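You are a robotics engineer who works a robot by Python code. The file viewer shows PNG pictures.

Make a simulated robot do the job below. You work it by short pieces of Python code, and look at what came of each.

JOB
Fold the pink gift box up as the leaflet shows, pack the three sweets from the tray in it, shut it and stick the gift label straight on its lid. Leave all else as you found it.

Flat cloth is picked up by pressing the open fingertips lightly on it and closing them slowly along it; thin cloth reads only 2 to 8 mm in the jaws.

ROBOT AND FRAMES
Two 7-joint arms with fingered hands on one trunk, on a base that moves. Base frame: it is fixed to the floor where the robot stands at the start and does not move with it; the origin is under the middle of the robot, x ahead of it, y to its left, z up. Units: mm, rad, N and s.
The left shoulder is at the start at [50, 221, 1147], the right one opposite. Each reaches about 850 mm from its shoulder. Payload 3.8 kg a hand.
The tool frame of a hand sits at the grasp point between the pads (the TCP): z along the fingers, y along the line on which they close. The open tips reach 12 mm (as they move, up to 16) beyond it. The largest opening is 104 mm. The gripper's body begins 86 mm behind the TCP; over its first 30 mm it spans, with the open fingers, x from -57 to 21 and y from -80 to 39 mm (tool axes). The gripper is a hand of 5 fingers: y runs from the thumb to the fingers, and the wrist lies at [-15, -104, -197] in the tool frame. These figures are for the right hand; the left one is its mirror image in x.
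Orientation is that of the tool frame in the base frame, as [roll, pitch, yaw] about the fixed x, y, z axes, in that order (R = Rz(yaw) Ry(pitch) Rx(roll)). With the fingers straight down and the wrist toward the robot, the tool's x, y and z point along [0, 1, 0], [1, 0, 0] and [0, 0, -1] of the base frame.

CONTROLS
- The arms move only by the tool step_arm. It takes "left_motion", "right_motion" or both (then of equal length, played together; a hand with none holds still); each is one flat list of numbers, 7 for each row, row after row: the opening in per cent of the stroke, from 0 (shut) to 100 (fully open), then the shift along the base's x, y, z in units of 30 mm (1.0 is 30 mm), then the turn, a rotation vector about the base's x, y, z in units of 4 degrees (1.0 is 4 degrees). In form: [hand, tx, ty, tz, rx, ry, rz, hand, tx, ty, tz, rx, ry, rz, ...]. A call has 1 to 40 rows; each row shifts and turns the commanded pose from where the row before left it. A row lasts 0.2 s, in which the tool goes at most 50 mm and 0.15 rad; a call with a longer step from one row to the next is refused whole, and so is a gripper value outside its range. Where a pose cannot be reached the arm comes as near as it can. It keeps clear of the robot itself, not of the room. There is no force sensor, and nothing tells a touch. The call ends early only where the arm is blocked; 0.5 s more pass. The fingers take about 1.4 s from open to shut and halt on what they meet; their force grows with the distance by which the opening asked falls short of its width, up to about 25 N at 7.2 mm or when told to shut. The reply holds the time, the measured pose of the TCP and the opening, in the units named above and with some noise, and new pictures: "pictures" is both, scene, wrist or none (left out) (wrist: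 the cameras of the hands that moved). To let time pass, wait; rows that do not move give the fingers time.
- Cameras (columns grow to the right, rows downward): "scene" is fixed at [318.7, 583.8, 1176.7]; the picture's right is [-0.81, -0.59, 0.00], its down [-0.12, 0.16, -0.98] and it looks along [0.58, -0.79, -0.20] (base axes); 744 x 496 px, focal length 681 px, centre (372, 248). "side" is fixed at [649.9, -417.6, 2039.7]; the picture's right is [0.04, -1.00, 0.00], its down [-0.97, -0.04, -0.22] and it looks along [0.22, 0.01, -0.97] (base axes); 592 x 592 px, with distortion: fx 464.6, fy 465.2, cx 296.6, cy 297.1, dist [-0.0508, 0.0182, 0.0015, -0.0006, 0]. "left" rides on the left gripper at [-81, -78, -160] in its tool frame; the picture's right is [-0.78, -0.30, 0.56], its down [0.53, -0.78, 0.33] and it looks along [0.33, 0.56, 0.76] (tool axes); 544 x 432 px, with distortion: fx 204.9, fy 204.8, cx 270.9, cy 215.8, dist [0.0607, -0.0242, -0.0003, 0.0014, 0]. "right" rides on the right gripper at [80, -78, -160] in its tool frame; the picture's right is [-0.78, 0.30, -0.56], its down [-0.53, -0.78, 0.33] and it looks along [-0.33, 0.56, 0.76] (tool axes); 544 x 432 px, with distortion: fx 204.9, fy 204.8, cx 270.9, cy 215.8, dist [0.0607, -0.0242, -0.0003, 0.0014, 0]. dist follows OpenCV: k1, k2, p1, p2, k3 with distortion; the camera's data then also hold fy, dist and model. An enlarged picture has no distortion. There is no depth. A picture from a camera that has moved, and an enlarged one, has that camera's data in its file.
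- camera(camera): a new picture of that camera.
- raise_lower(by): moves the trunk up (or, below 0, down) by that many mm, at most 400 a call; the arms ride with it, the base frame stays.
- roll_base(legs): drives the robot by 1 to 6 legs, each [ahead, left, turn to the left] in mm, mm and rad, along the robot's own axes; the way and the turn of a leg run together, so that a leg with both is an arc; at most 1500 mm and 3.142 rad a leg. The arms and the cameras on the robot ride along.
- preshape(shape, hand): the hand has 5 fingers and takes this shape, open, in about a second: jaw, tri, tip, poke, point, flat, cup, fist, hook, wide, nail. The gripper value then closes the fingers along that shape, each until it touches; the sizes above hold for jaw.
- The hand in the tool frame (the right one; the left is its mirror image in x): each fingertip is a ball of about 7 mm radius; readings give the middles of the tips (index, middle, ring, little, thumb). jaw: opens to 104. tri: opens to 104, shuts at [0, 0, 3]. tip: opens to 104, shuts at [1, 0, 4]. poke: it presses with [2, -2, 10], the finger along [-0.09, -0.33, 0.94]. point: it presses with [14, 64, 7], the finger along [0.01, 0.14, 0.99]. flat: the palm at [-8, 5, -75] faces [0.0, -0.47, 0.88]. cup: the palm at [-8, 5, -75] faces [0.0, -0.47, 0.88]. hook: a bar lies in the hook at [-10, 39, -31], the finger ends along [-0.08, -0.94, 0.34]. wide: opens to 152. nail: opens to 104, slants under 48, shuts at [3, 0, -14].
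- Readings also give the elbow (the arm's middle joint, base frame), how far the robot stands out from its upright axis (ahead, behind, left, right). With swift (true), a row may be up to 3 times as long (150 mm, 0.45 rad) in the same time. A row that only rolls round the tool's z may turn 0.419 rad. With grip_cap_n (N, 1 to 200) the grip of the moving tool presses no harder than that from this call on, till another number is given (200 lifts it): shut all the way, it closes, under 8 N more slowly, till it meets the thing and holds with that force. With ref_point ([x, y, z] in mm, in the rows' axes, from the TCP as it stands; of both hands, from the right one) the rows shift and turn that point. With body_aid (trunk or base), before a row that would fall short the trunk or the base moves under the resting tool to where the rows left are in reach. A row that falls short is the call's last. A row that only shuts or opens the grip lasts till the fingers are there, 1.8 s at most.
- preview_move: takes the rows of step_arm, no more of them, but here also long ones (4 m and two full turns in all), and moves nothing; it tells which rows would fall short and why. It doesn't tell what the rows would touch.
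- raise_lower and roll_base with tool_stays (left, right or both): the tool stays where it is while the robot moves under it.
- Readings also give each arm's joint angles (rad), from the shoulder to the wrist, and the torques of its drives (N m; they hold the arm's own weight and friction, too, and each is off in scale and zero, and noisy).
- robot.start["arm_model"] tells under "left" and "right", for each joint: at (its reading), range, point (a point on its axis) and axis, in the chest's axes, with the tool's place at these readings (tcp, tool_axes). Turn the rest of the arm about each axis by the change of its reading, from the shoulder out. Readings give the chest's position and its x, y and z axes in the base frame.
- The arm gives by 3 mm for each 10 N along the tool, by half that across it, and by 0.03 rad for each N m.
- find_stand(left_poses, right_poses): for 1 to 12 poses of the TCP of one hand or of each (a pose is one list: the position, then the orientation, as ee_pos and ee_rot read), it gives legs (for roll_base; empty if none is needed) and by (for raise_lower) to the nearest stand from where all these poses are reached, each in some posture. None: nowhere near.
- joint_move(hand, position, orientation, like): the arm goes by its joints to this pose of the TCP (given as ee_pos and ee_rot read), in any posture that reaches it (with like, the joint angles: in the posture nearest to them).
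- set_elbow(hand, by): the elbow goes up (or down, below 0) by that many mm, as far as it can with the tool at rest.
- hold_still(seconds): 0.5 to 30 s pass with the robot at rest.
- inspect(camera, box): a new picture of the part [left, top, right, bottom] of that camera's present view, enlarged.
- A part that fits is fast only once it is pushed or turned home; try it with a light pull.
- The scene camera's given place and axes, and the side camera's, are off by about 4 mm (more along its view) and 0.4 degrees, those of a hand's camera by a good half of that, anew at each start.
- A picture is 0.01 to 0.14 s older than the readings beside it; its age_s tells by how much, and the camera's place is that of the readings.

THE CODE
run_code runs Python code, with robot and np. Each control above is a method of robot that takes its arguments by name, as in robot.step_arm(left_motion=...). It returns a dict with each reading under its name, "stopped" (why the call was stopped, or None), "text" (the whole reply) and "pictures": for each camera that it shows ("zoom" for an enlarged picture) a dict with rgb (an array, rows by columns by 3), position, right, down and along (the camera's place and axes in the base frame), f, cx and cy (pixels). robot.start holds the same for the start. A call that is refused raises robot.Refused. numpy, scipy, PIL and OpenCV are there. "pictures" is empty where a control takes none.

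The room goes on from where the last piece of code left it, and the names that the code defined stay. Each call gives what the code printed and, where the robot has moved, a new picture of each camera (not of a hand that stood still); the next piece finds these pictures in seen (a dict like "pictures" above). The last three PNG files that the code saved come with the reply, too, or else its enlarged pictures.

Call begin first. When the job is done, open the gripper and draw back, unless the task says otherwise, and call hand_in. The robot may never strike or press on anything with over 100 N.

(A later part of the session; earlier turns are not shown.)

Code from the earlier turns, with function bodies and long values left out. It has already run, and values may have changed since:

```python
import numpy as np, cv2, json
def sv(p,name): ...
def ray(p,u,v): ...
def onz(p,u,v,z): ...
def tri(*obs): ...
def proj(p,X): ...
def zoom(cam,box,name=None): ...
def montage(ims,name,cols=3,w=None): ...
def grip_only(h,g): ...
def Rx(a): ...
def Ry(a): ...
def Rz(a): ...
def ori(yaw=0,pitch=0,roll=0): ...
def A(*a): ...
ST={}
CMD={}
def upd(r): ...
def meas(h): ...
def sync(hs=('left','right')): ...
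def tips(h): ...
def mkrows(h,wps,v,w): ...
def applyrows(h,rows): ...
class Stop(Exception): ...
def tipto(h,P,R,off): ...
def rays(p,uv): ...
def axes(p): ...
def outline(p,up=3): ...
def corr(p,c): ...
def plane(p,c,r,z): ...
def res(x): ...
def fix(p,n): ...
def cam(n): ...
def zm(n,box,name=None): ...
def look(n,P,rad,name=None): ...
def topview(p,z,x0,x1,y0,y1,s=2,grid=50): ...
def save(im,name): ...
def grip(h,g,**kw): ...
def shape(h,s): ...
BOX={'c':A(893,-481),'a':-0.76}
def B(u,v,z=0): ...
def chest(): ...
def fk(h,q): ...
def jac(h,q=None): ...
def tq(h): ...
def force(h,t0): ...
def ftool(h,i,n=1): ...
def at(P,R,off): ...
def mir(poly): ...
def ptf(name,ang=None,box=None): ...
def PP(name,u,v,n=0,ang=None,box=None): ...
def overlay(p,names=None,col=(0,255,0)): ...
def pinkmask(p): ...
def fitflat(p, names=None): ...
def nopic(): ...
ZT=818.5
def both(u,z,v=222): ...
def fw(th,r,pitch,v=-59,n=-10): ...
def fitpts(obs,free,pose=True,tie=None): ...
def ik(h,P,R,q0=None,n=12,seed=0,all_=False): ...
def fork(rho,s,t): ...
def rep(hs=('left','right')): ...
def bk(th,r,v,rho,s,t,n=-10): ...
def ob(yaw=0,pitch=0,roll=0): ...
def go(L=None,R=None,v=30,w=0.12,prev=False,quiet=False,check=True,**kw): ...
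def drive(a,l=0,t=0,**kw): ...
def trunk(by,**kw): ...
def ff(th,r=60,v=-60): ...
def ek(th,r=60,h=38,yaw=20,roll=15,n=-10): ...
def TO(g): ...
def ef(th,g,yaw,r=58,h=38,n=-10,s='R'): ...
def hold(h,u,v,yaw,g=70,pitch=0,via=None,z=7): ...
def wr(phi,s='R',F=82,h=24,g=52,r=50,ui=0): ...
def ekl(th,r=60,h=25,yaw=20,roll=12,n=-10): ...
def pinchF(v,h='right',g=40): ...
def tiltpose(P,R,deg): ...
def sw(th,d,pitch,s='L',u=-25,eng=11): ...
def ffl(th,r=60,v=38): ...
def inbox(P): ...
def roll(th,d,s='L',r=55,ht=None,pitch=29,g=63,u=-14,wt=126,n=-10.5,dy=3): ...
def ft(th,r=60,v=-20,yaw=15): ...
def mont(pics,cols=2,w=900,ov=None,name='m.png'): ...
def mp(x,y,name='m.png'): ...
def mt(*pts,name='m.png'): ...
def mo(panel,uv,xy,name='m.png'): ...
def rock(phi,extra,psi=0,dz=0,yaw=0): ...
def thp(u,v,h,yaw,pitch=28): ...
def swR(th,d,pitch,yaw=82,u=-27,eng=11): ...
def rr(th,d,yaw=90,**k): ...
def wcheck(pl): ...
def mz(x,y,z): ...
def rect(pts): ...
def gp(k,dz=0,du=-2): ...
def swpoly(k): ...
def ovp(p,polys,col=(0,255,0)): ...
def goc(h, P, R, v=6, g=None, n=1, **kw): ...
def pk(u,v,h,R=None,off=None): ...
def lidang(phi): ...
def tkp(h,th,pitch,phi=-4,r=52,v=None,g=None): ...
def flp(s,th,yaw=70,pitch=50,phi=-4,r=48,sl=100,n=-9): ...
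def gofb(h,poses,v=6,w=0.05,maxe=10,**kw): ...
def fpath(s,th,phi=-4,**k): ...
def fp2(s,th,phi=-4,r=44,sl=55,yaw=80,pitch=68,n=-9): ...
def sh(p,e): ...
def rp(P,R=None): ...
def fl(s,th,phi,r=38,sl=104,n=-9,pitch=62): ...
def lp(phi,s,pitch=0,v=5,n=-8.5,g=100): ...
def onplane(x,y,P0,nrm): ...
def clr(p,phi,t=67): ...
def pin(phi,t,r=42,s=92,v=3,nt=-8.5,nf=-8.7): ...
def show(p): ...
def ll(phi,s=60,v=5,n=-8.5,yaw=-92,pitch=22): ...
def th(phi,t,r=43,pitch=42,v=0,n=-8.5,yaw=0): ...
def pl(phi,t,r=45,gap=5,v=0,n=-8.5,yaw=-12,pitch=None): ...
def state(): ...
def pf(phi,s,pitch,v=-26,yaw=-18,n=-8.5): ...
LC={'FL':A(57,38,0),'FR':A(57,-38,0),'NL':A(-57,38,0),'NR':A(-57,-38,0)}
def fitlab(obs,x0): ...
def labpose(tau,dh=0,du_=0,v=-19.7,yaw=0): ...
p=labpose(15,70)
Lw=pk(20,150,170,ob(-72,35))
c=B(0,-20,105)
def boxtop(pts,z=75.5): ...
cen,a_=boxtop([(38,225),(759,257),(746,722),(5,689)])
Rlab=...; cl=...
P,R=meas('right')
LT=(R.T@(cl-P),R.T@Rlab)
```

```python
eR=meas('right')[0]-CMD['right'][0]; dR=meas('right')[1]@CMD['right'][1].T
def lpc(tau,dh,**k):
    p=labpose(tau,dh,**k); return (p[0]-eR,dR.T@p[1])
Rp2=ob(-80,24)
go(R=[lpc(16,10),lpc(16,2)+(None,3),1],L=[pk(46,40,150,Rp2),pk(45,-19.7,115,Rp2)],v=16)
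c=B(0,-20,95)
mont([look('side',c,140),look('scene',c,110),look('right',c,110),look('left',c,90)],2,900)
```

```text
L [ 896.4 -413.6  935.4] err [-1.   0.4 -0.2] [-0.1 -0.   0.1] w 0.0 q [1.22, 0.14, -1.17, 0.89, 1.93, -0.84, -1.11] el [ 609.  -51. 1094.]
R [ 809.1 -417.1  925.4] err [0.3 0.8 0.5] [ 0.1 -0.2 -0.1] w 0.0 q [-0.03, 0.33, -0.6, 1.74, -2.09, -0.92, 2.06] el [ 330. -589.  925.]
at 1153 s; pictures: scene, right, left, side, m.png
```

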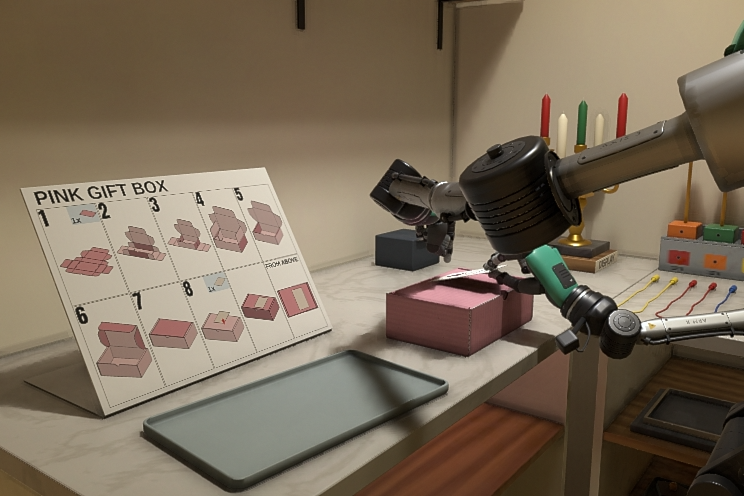

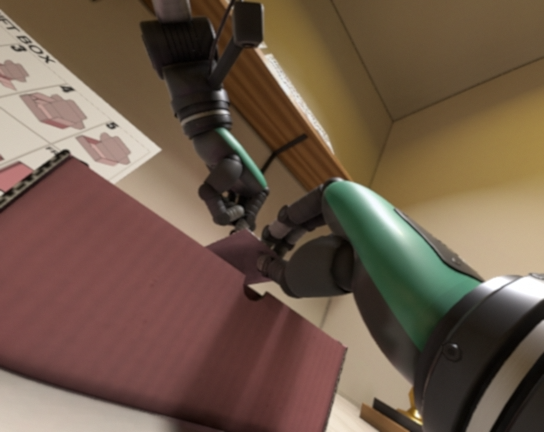

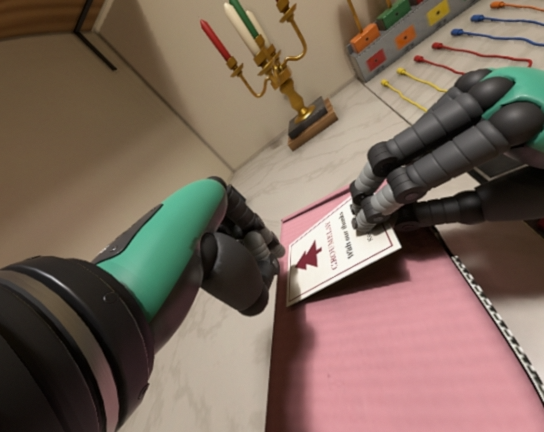

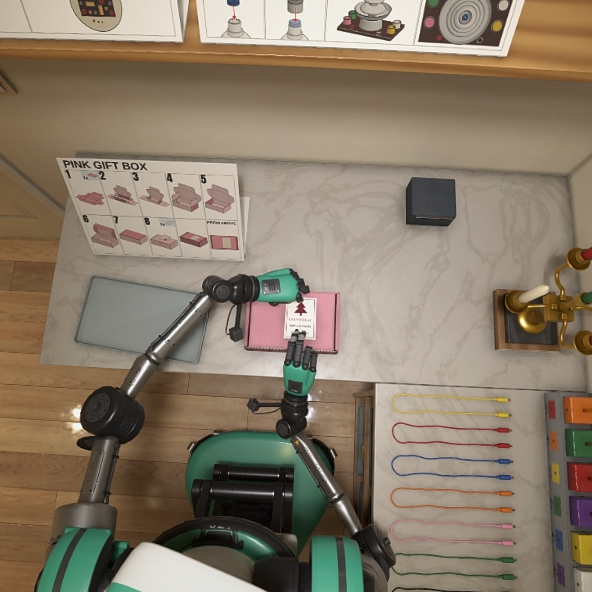

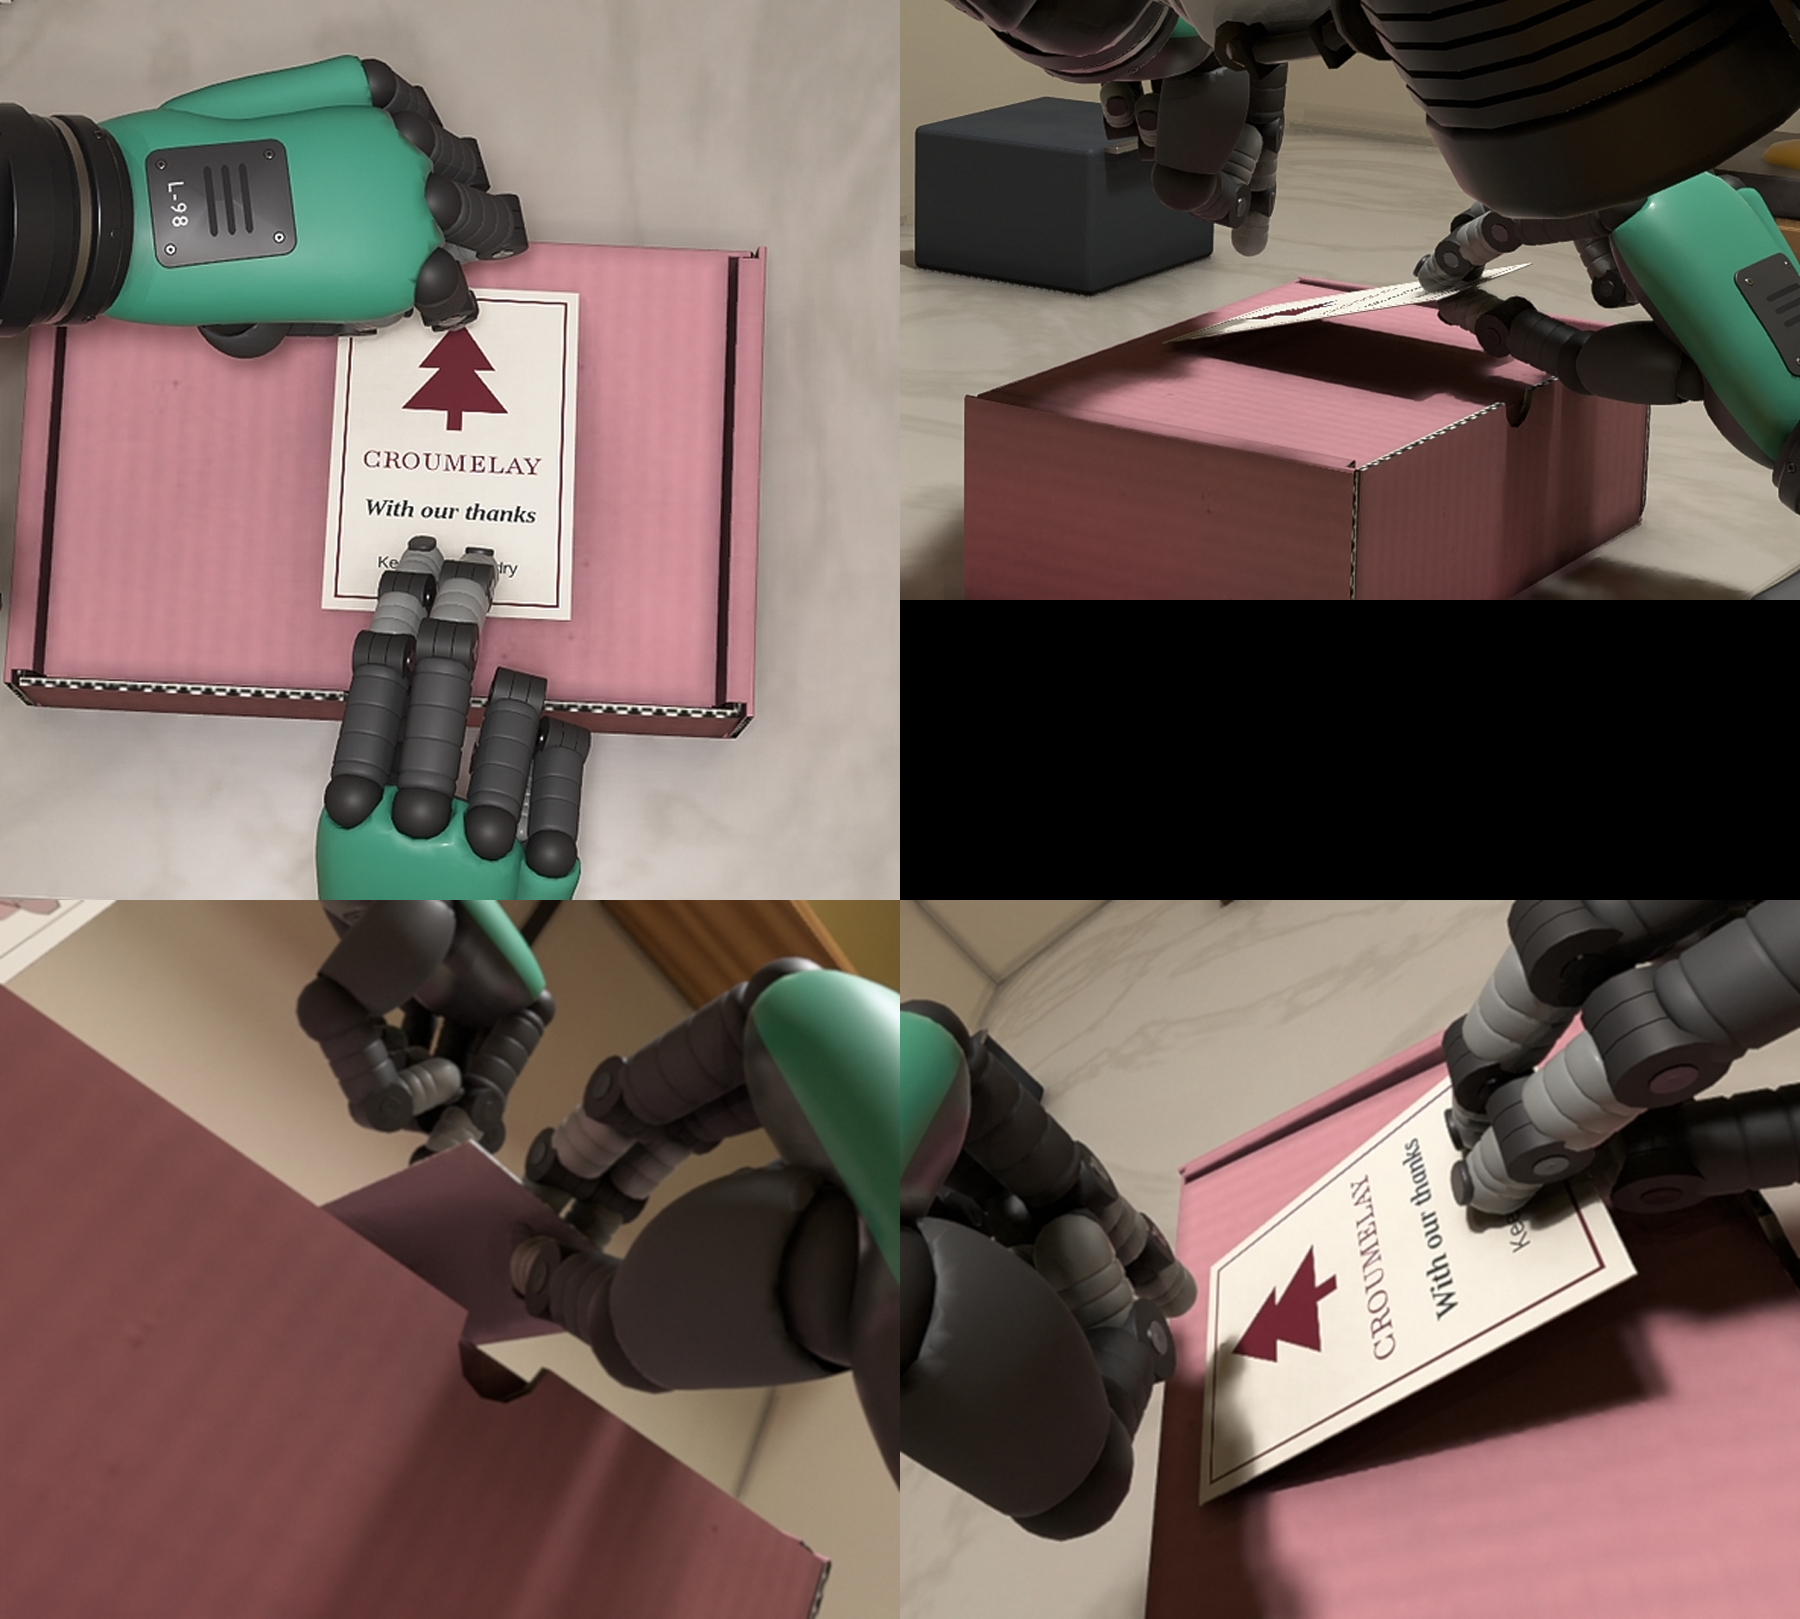

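```python
cl,Rlab=fitlab([('FR',(579,293)),('NL',(322,608)),('NR',(571,619)),('FL',(1160,345)),('NR',(1532,264)),('NL',(470,1139)),('FL',(1200,1505)),('FR',(1210,1267)),('NL',(1637,1273))],np.r_[B(0,-20,95),0,0.3,0])
for k in LC: print(k,inbox(cl+Rlab@LC[k]))
print(BOX,'thumb',inbox(tips('right')[4]),'left',inbox(tips('left')[0]))
nopic()
```

```text
c [ 854.  -418.9  912.2] yaw,pitch,roll [-0.3 16.   0.2] res [0.5 0.2 0.3 1.  0.2 0.3 0.4 0.5 0.7]
FL [57.4 17.9 78.1]
FR [ 57.4 -58.1  77.8]
NL [-52.2  17.6 109.6]
NR [-52.1 -58.4 109.3]
{'c': array([ 851.5, -398.6]), 'a': np.float64(-0.41662290222787457)} thumb [-40.8 -20.  100.7] left [ 43.7 -17.  114.6]
at 1153 s; pictures: a.png
```

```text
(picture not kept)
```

```python
eL=meas('left')[0]-CMD['left'][0]; t1=tq('left')
go(R=[(CMD['right'][0]+A(0,0,-2.3),None,None,2)],L=[sh(pk(45,-22,92,Rp2),eL)],v=8,quiet=True)
go(L=[sh(pk(45,-22,82,Rp2),eL),1],v=2.5,quiet=True); print(force('left',t1),inbox(tips('left')[0]),ST['left_fingertips'][0],ST['right_fingertips'])
mont([look('side',c,140),look('scene',c,90),look('left',c,90)],2,900)
```

```text
[1.5 1.4 8. ] [ 44.6 -19.9  86.4] [-2.6, 2.4, 4.0] [[8.6, 5.5, 3.3], [-9.0, 5.3, 4.5], [-25.0, -4.0, -64.4], [-37.2, -6.0, -69.7], [-0.5, -5.9, 2.7]]
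at 1155 s; pictures: scene, left, side, m.png
```

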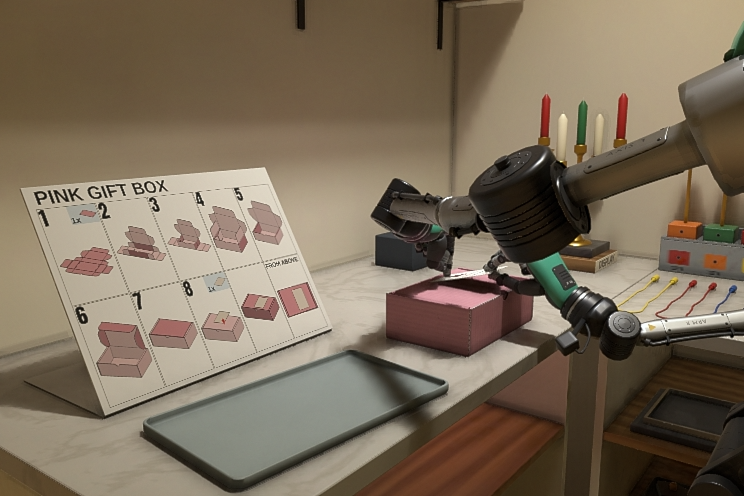

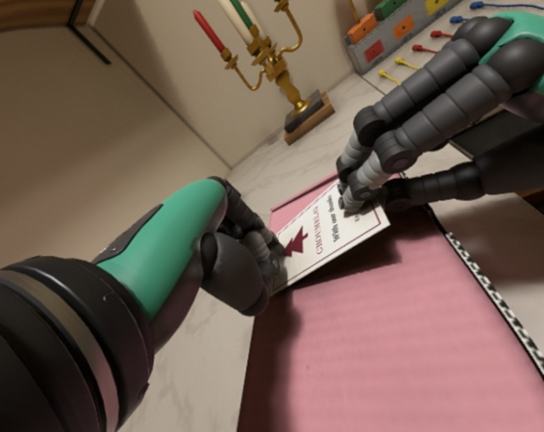

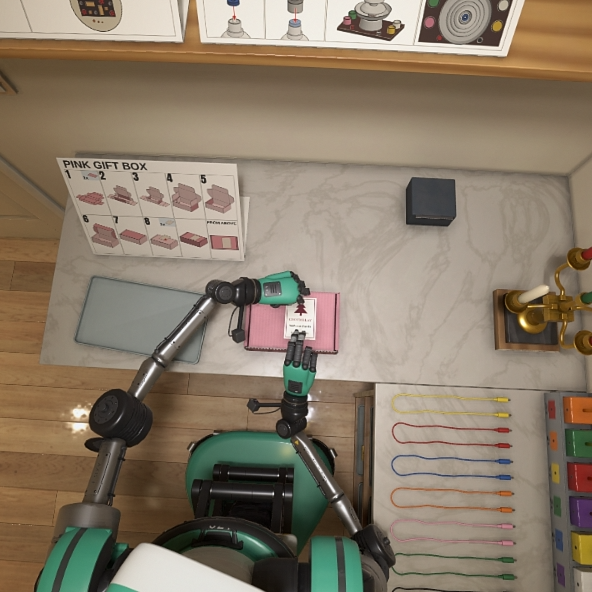

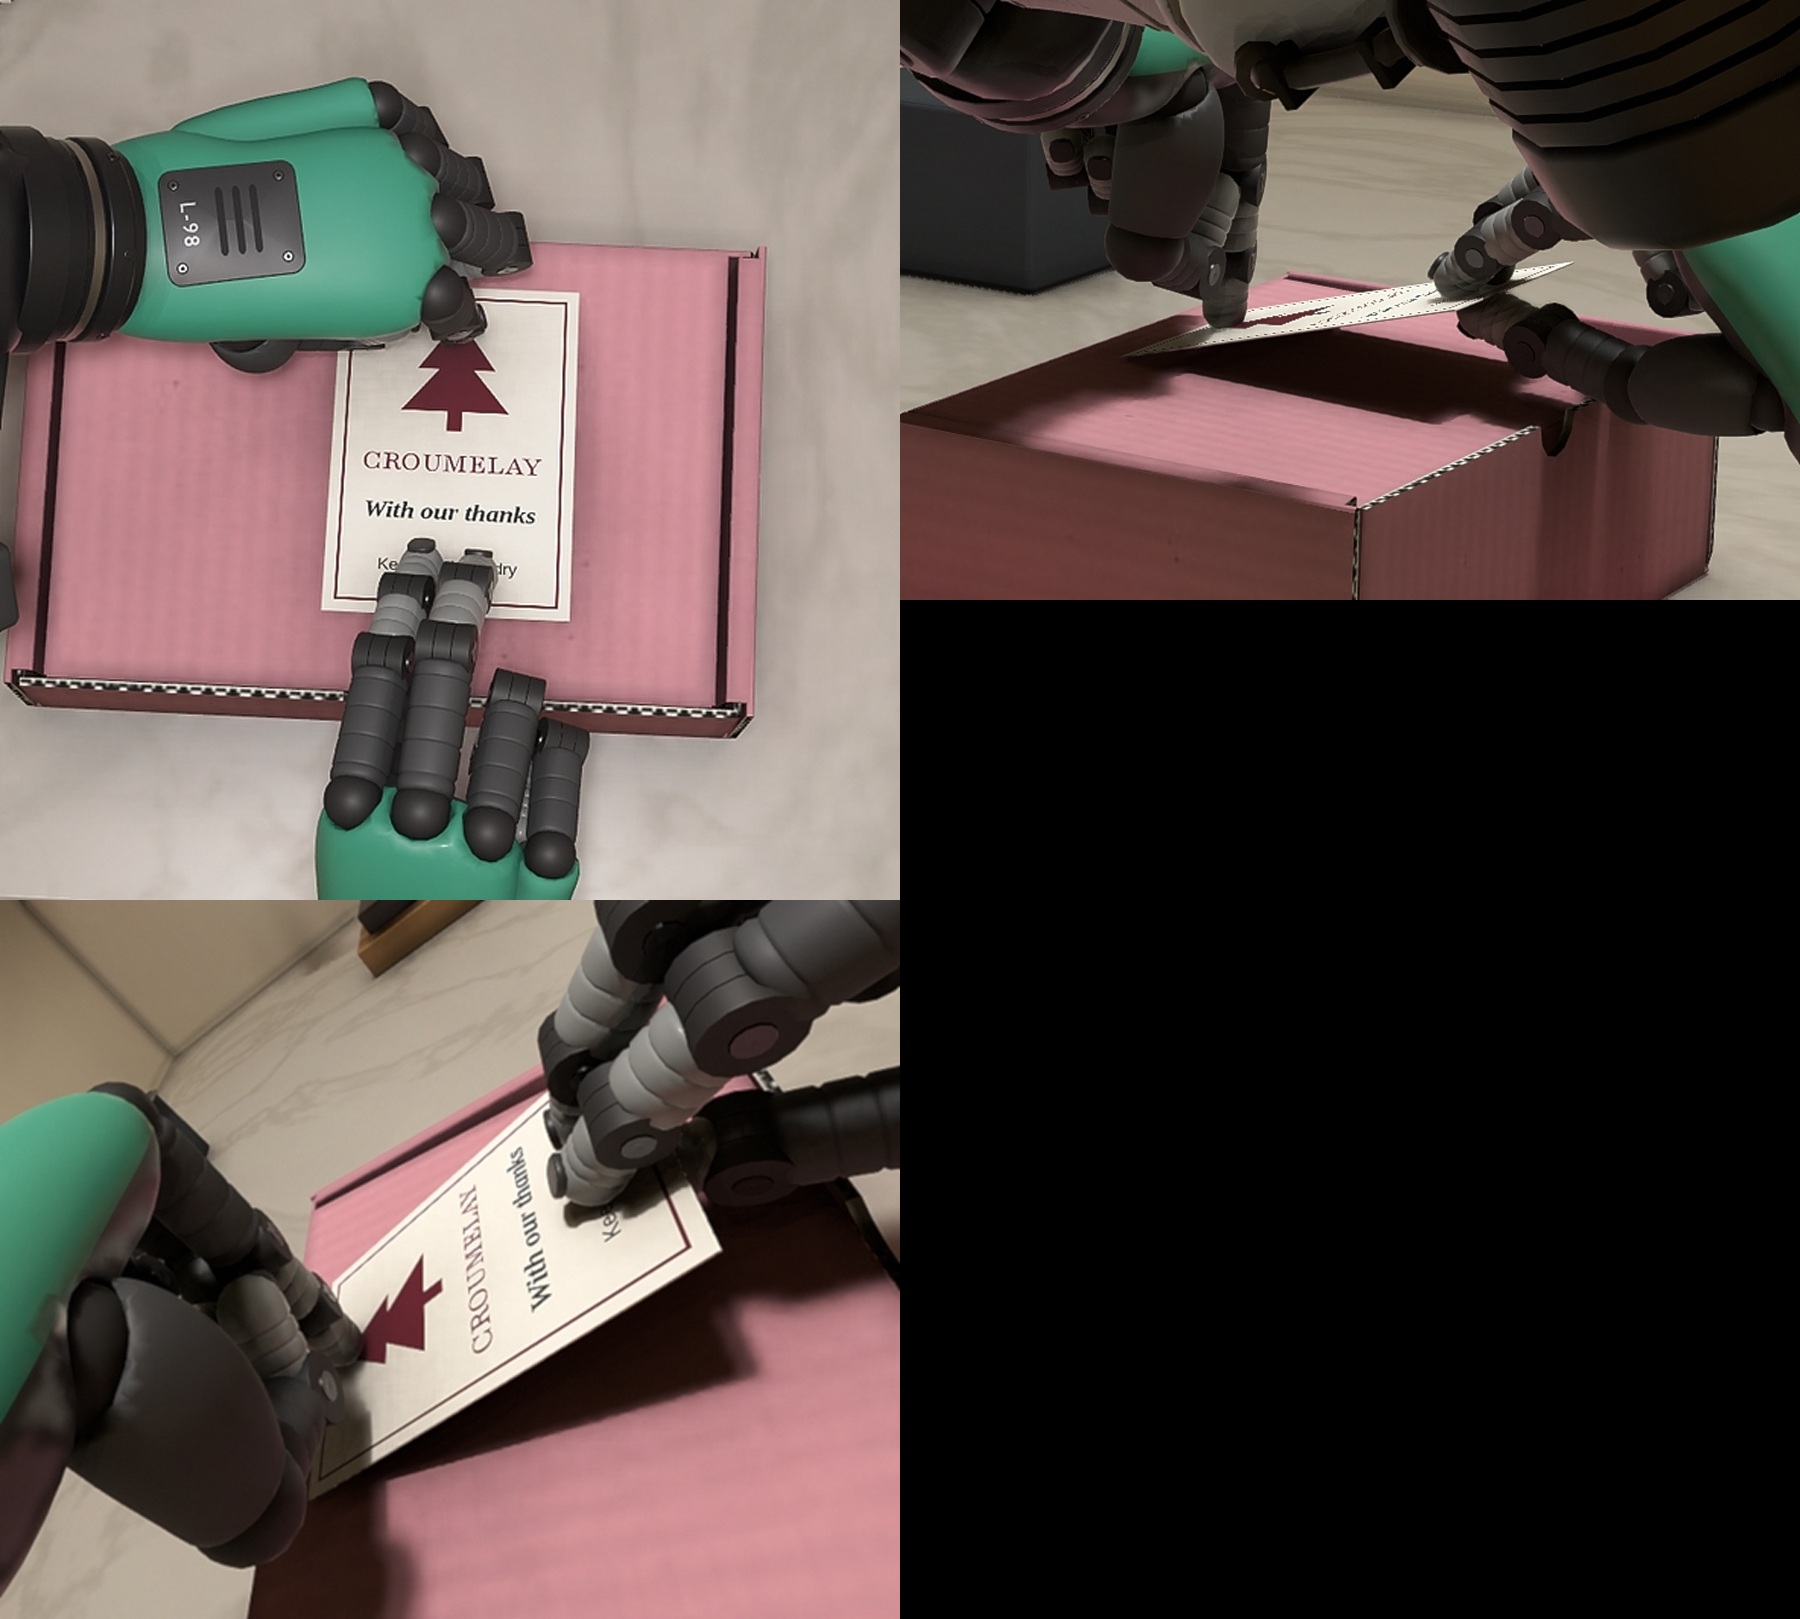

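```python
du=Rz(BOX['a'])@A(1,0,0); P0=CMD['right'][0].copy()
go(R=[(P0+A(0,0,2),None,10,2),3],quiet=True); print(ST['right_gripper_width'],ST['right_fingertips'],inbox(tips('right')[4]))
p1=look('scene',c,90)
go(R=[(P0+A(0,0,1)-12*du,None,None,6),(P0+A(0,0,0)-24*du,None,None,6),(P0+A(0,0,5)-45*du,None,None,4),1],L=[12,(CMD['left'][0]+A(0,0,-1.5),None,None,2)],v=6,quiet=True)
print(force('left',t1),inbox(tips('left')[0]))
mont([p1,look('scene',c,90),look('side',c,140),look('left',c,90)],2,900)
```

```text
11.0 [[7.7, 10.5, 2.9], [-7.4, 10.4, 4.0], [-25.0, -4.0, -64.4], [-37.2, -6.0, -69.7], [0.3, -14.0, 2.7]] [-43.7 -20.8  94.2]
[0.7 0.9 4.5] [ 43.6 -17.1  82.8]
at 1161 s; pictures: scene, right, left, side, m.png
```

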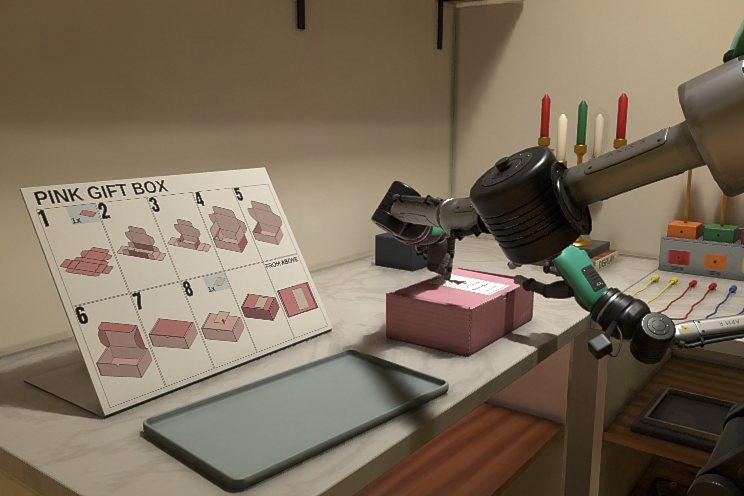

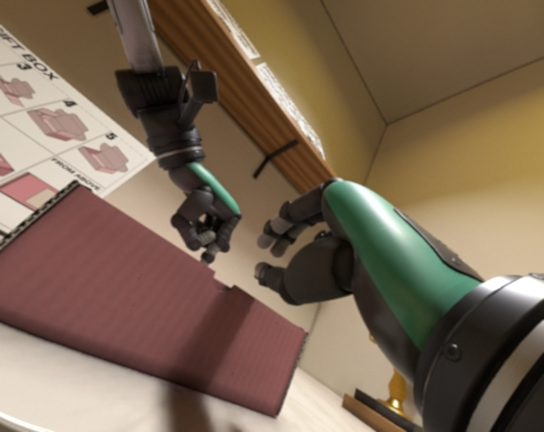

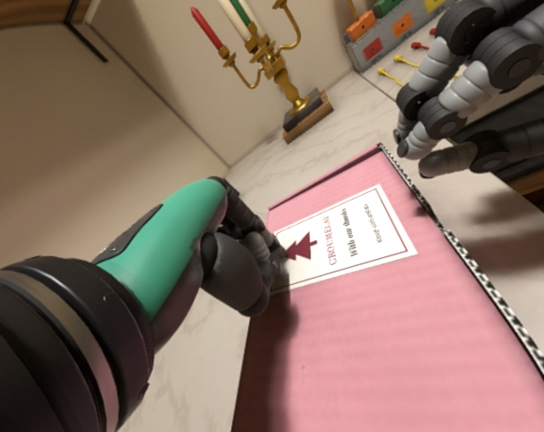

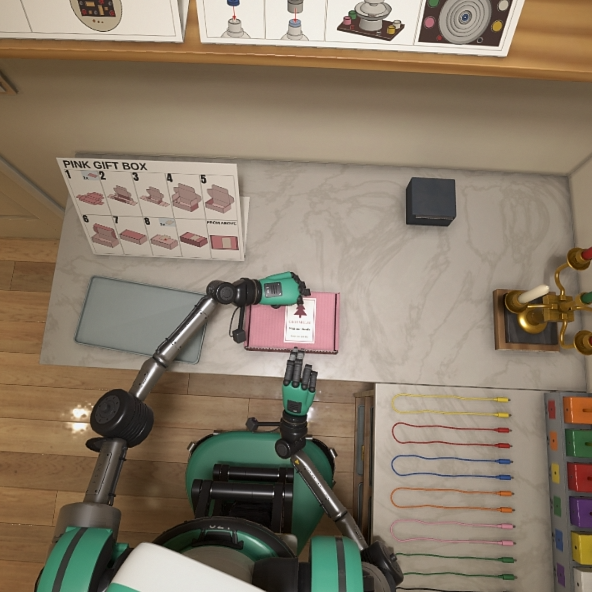

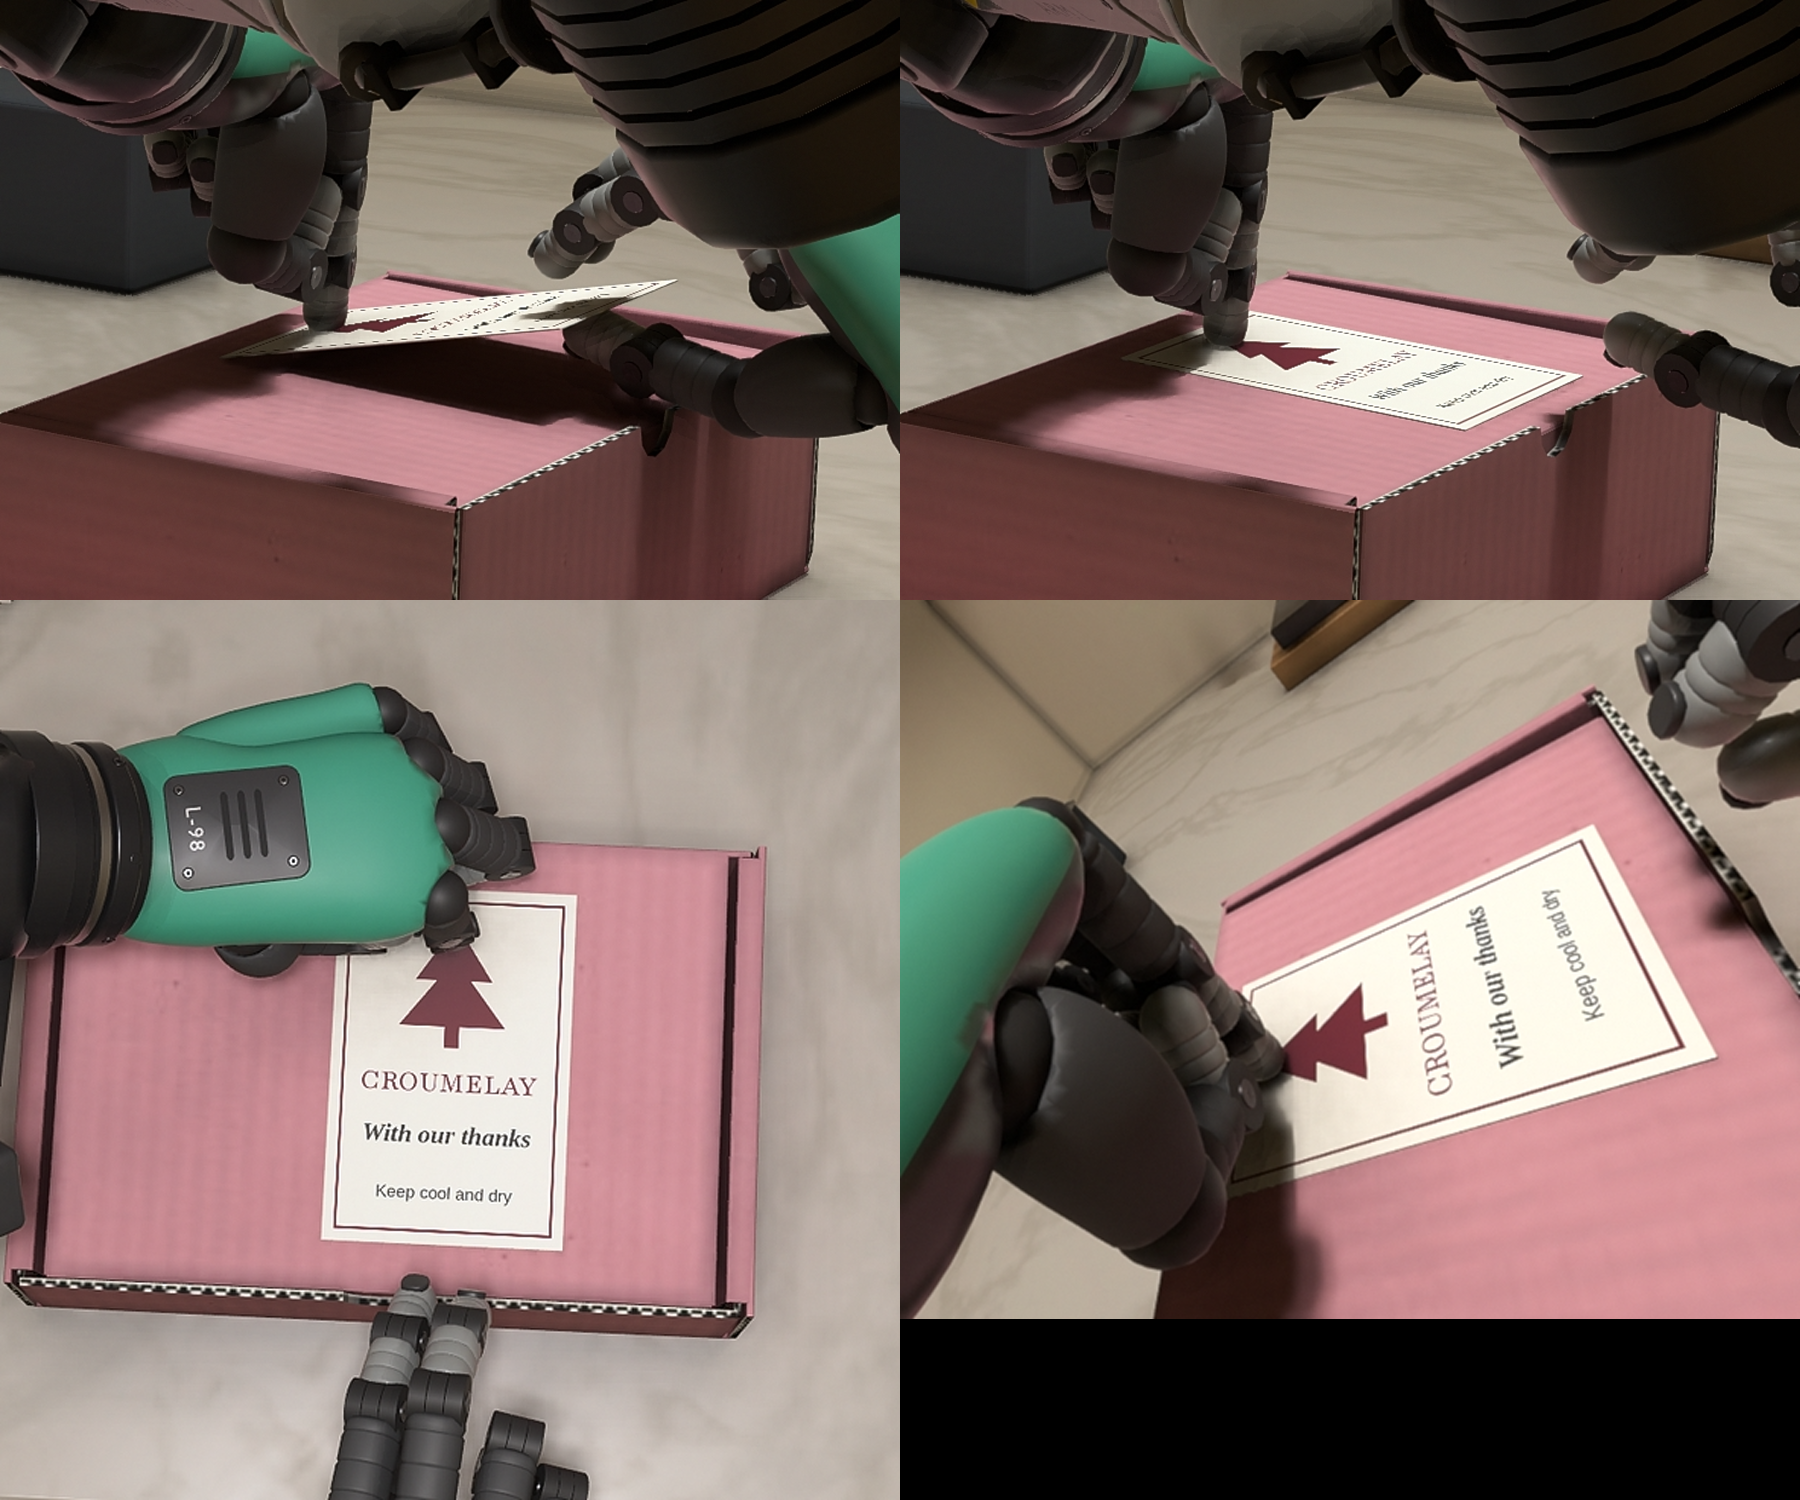

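```python
go(R=[(CMD['right'][0]+A(-10,0,45),None,60),(A(850,-610,1030),ori(10,55),100)],v=18,quiet=True,grip_cap_n=200)
def hz(u): return 76-(72-u)*0.0227+7.3
last=(45,-22)
for u,v in [(22,-20),(0,-20),(-22,-20),(-45,-20),(-45,6),(-45,-46),(0,-46),(45,-46),(45,6),(0,6)]:
    go(L=[sh(pk(last[0],last[1]-2,hz(last[0])+9,Rp2),eL)+(None,2),sh(pk(u,v-2,hz(u)+9,Rp2),eL),sh(pk(u,v-2,hz(u)+3,Rp2),eL)],v=15,quiet=True)
    t1=tq('left')
    go(L=[sh(pk(u,v-2,hz(u)-4.5,Rp2),eL)+(None,3),3],v=3,quiet=True); print((u,v),force('left',t1),inbox(tips('left')[0])); last=(u,v)
go(L=[(CMD['left'][0]+A(0,0,15),None,None,3),(CMD['left'][0]+A(0,10,70),None),pk(0,190,210,ob(-65,30))],v=20)
mont([look('side',B(0,0,70),140),look('scene',B(0,0,60),110)],2,940)
```

```text
(22, -20) [-0.7  1.7  6.7] [ 19.9 -16.8  80.9]
(0, -20) [-1.5  0.4  6.2] [  0.1 -20.1  80.5]
(-22, -20) [ 2.8 -2.2  5.8] [-21.7 -21.3  80.9]
(-45, -20) [ 1.1 -2.1  5.7] [-45.3 -19.9  80.4]
(-45, 6) [-0.1  1.6  6.1] [-45.5   7.1  80.1]
(-45, -46) [-0.5  0.   4.9] [-46.4 -44.8  79.1]
(0, -46) [-1.7  3.7  6.4] [ -1.2 -45.8  81.5]
(45, -46) [-0.4  0.9  5.6] [ 43.6 -44.6  83.3]
(45, 6) [ 1.3 -1.3  5.7] [44.5  7.1 82.5]
(0, 6) [-1.5  0.1  5. ] [-1.7  8.3 80.4]
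L [ 851.  -201.8 1031.1] err [-1.6  1.9  1. ] [-0.1 -0.   0.1] w 0.0 q [1.11, 0.94, -1.05, 1.7, 2.0, -0.69, -0.8] el [ 512.  153. 1126.]
at 1199 s; pictures: scene, right, left, side, m.png
```

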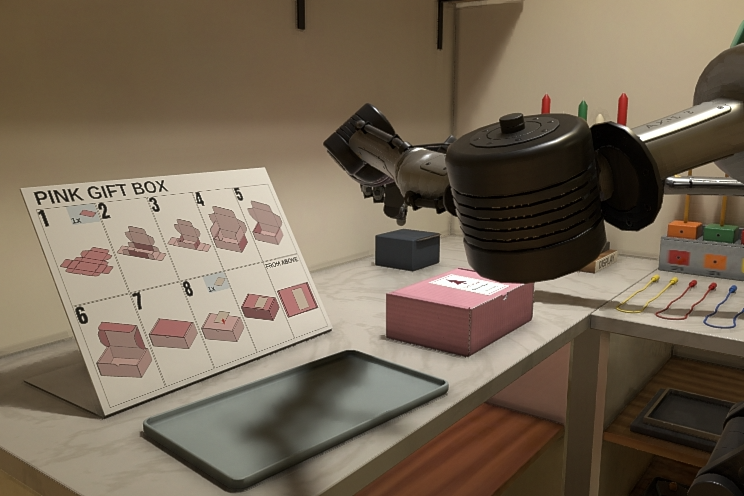

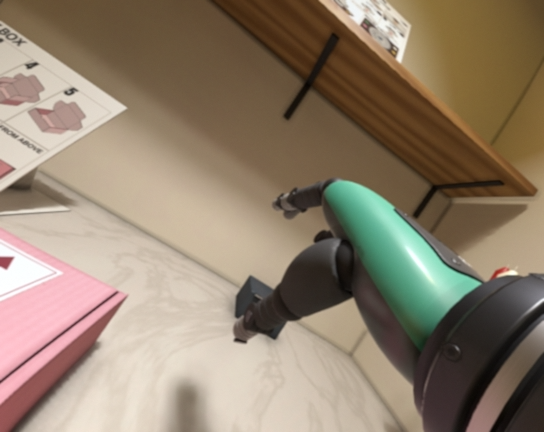

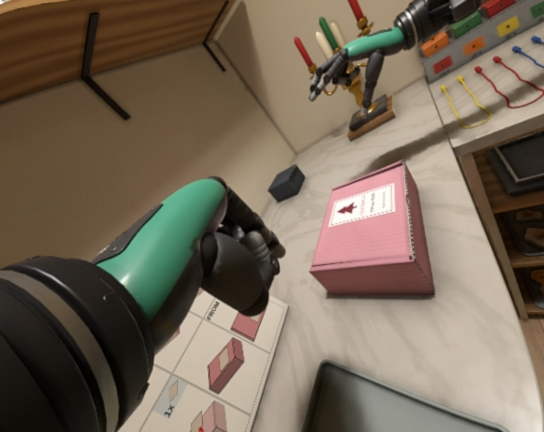

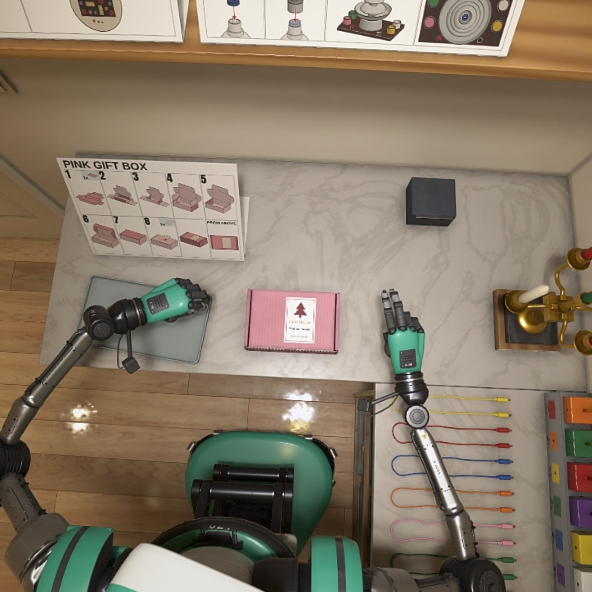

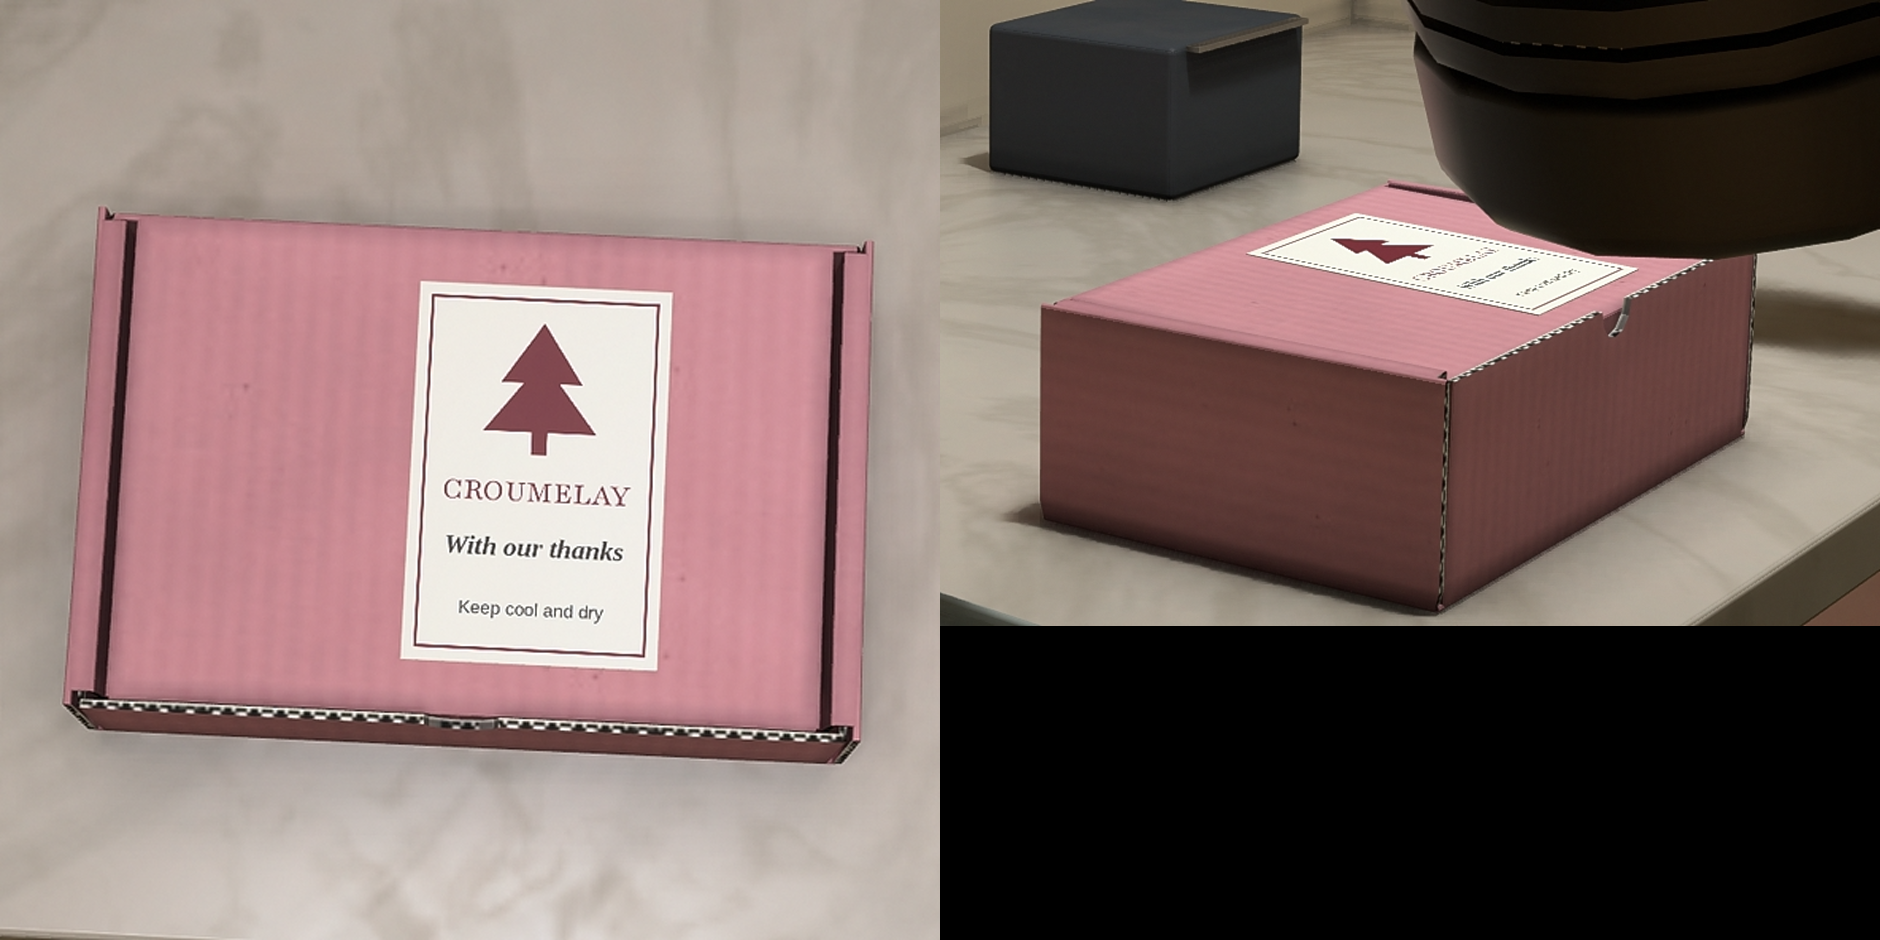

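```python
go(L=[pk(0,20,140,Rp2),sh(pk(38,-22,hz(38)+9,Rp2),eL)],v=20,quiet=True); last=(38,-22)
for u,v in [(38,-20),(-38,-20),(0,-20)]:
    go(L=[sh(pk(last[0],last[1]-2,hz(last[0])+9,Rp2),eL)+(None,2),sh(pk(u,v-2,hz(u)+9,Rp2),eL),sh(pk(u,v-2,hz(u)+3,Rp2),eL)],v=15,quiet=True)
    t1=tq('left')
    go(L=[sh(pk(u,v-2,hz(u)-8.5,Rp2),eL)+(None,5),8],v=3,quiet=True); print((u,v),force('left',t1),inbox(tips('left')[0])); last=(u,v)
go(L=[sh(pk(0,-22,hz(0)-2.2,Rp2),eL)+(None,3),2],v=3,quiet=True); print(force('left',t1),inbox(tips('left')[0]))
p1=look('side',B(-40,-40,74),60)
go(L=[sh(pk(-9,-22,hz(0)-2.4,Rp2),eL)+(None,6),2],v=3,quiet=True); print(force('left',t1),inbox(tips('left')[0]))
p2=look('side',B(-40,-40,74),60)
go(L=[(CMD['left'][0]+A(0,0,15),None,None,3),(CMD['left'][0]+A(0,10,70),None),pk(0,190,210,ob(-65,30))],v=20,quiet=True)
mont([p1,p2,look('side',B(0,0,70),140)],2,900)
```

```text
(38, -20) [ 1.6  0.4 11.6] [ 38.2 -18.   81.3]
(-38, -20) [ 1.2 -0.6 12.4] [-38.6 -19.4  80.2]
(0, -20) [ 1.3  1.7 11.9] [ -1.2 -19.7  81. ]
[-2.   2.4  4.8] [ -1.2 -19.7  81.3]
[ 2.1 -0.9  3.2] [ -8.7 -20.5  80.8]
at 1222 s; pictures: scene, side, m.png
```

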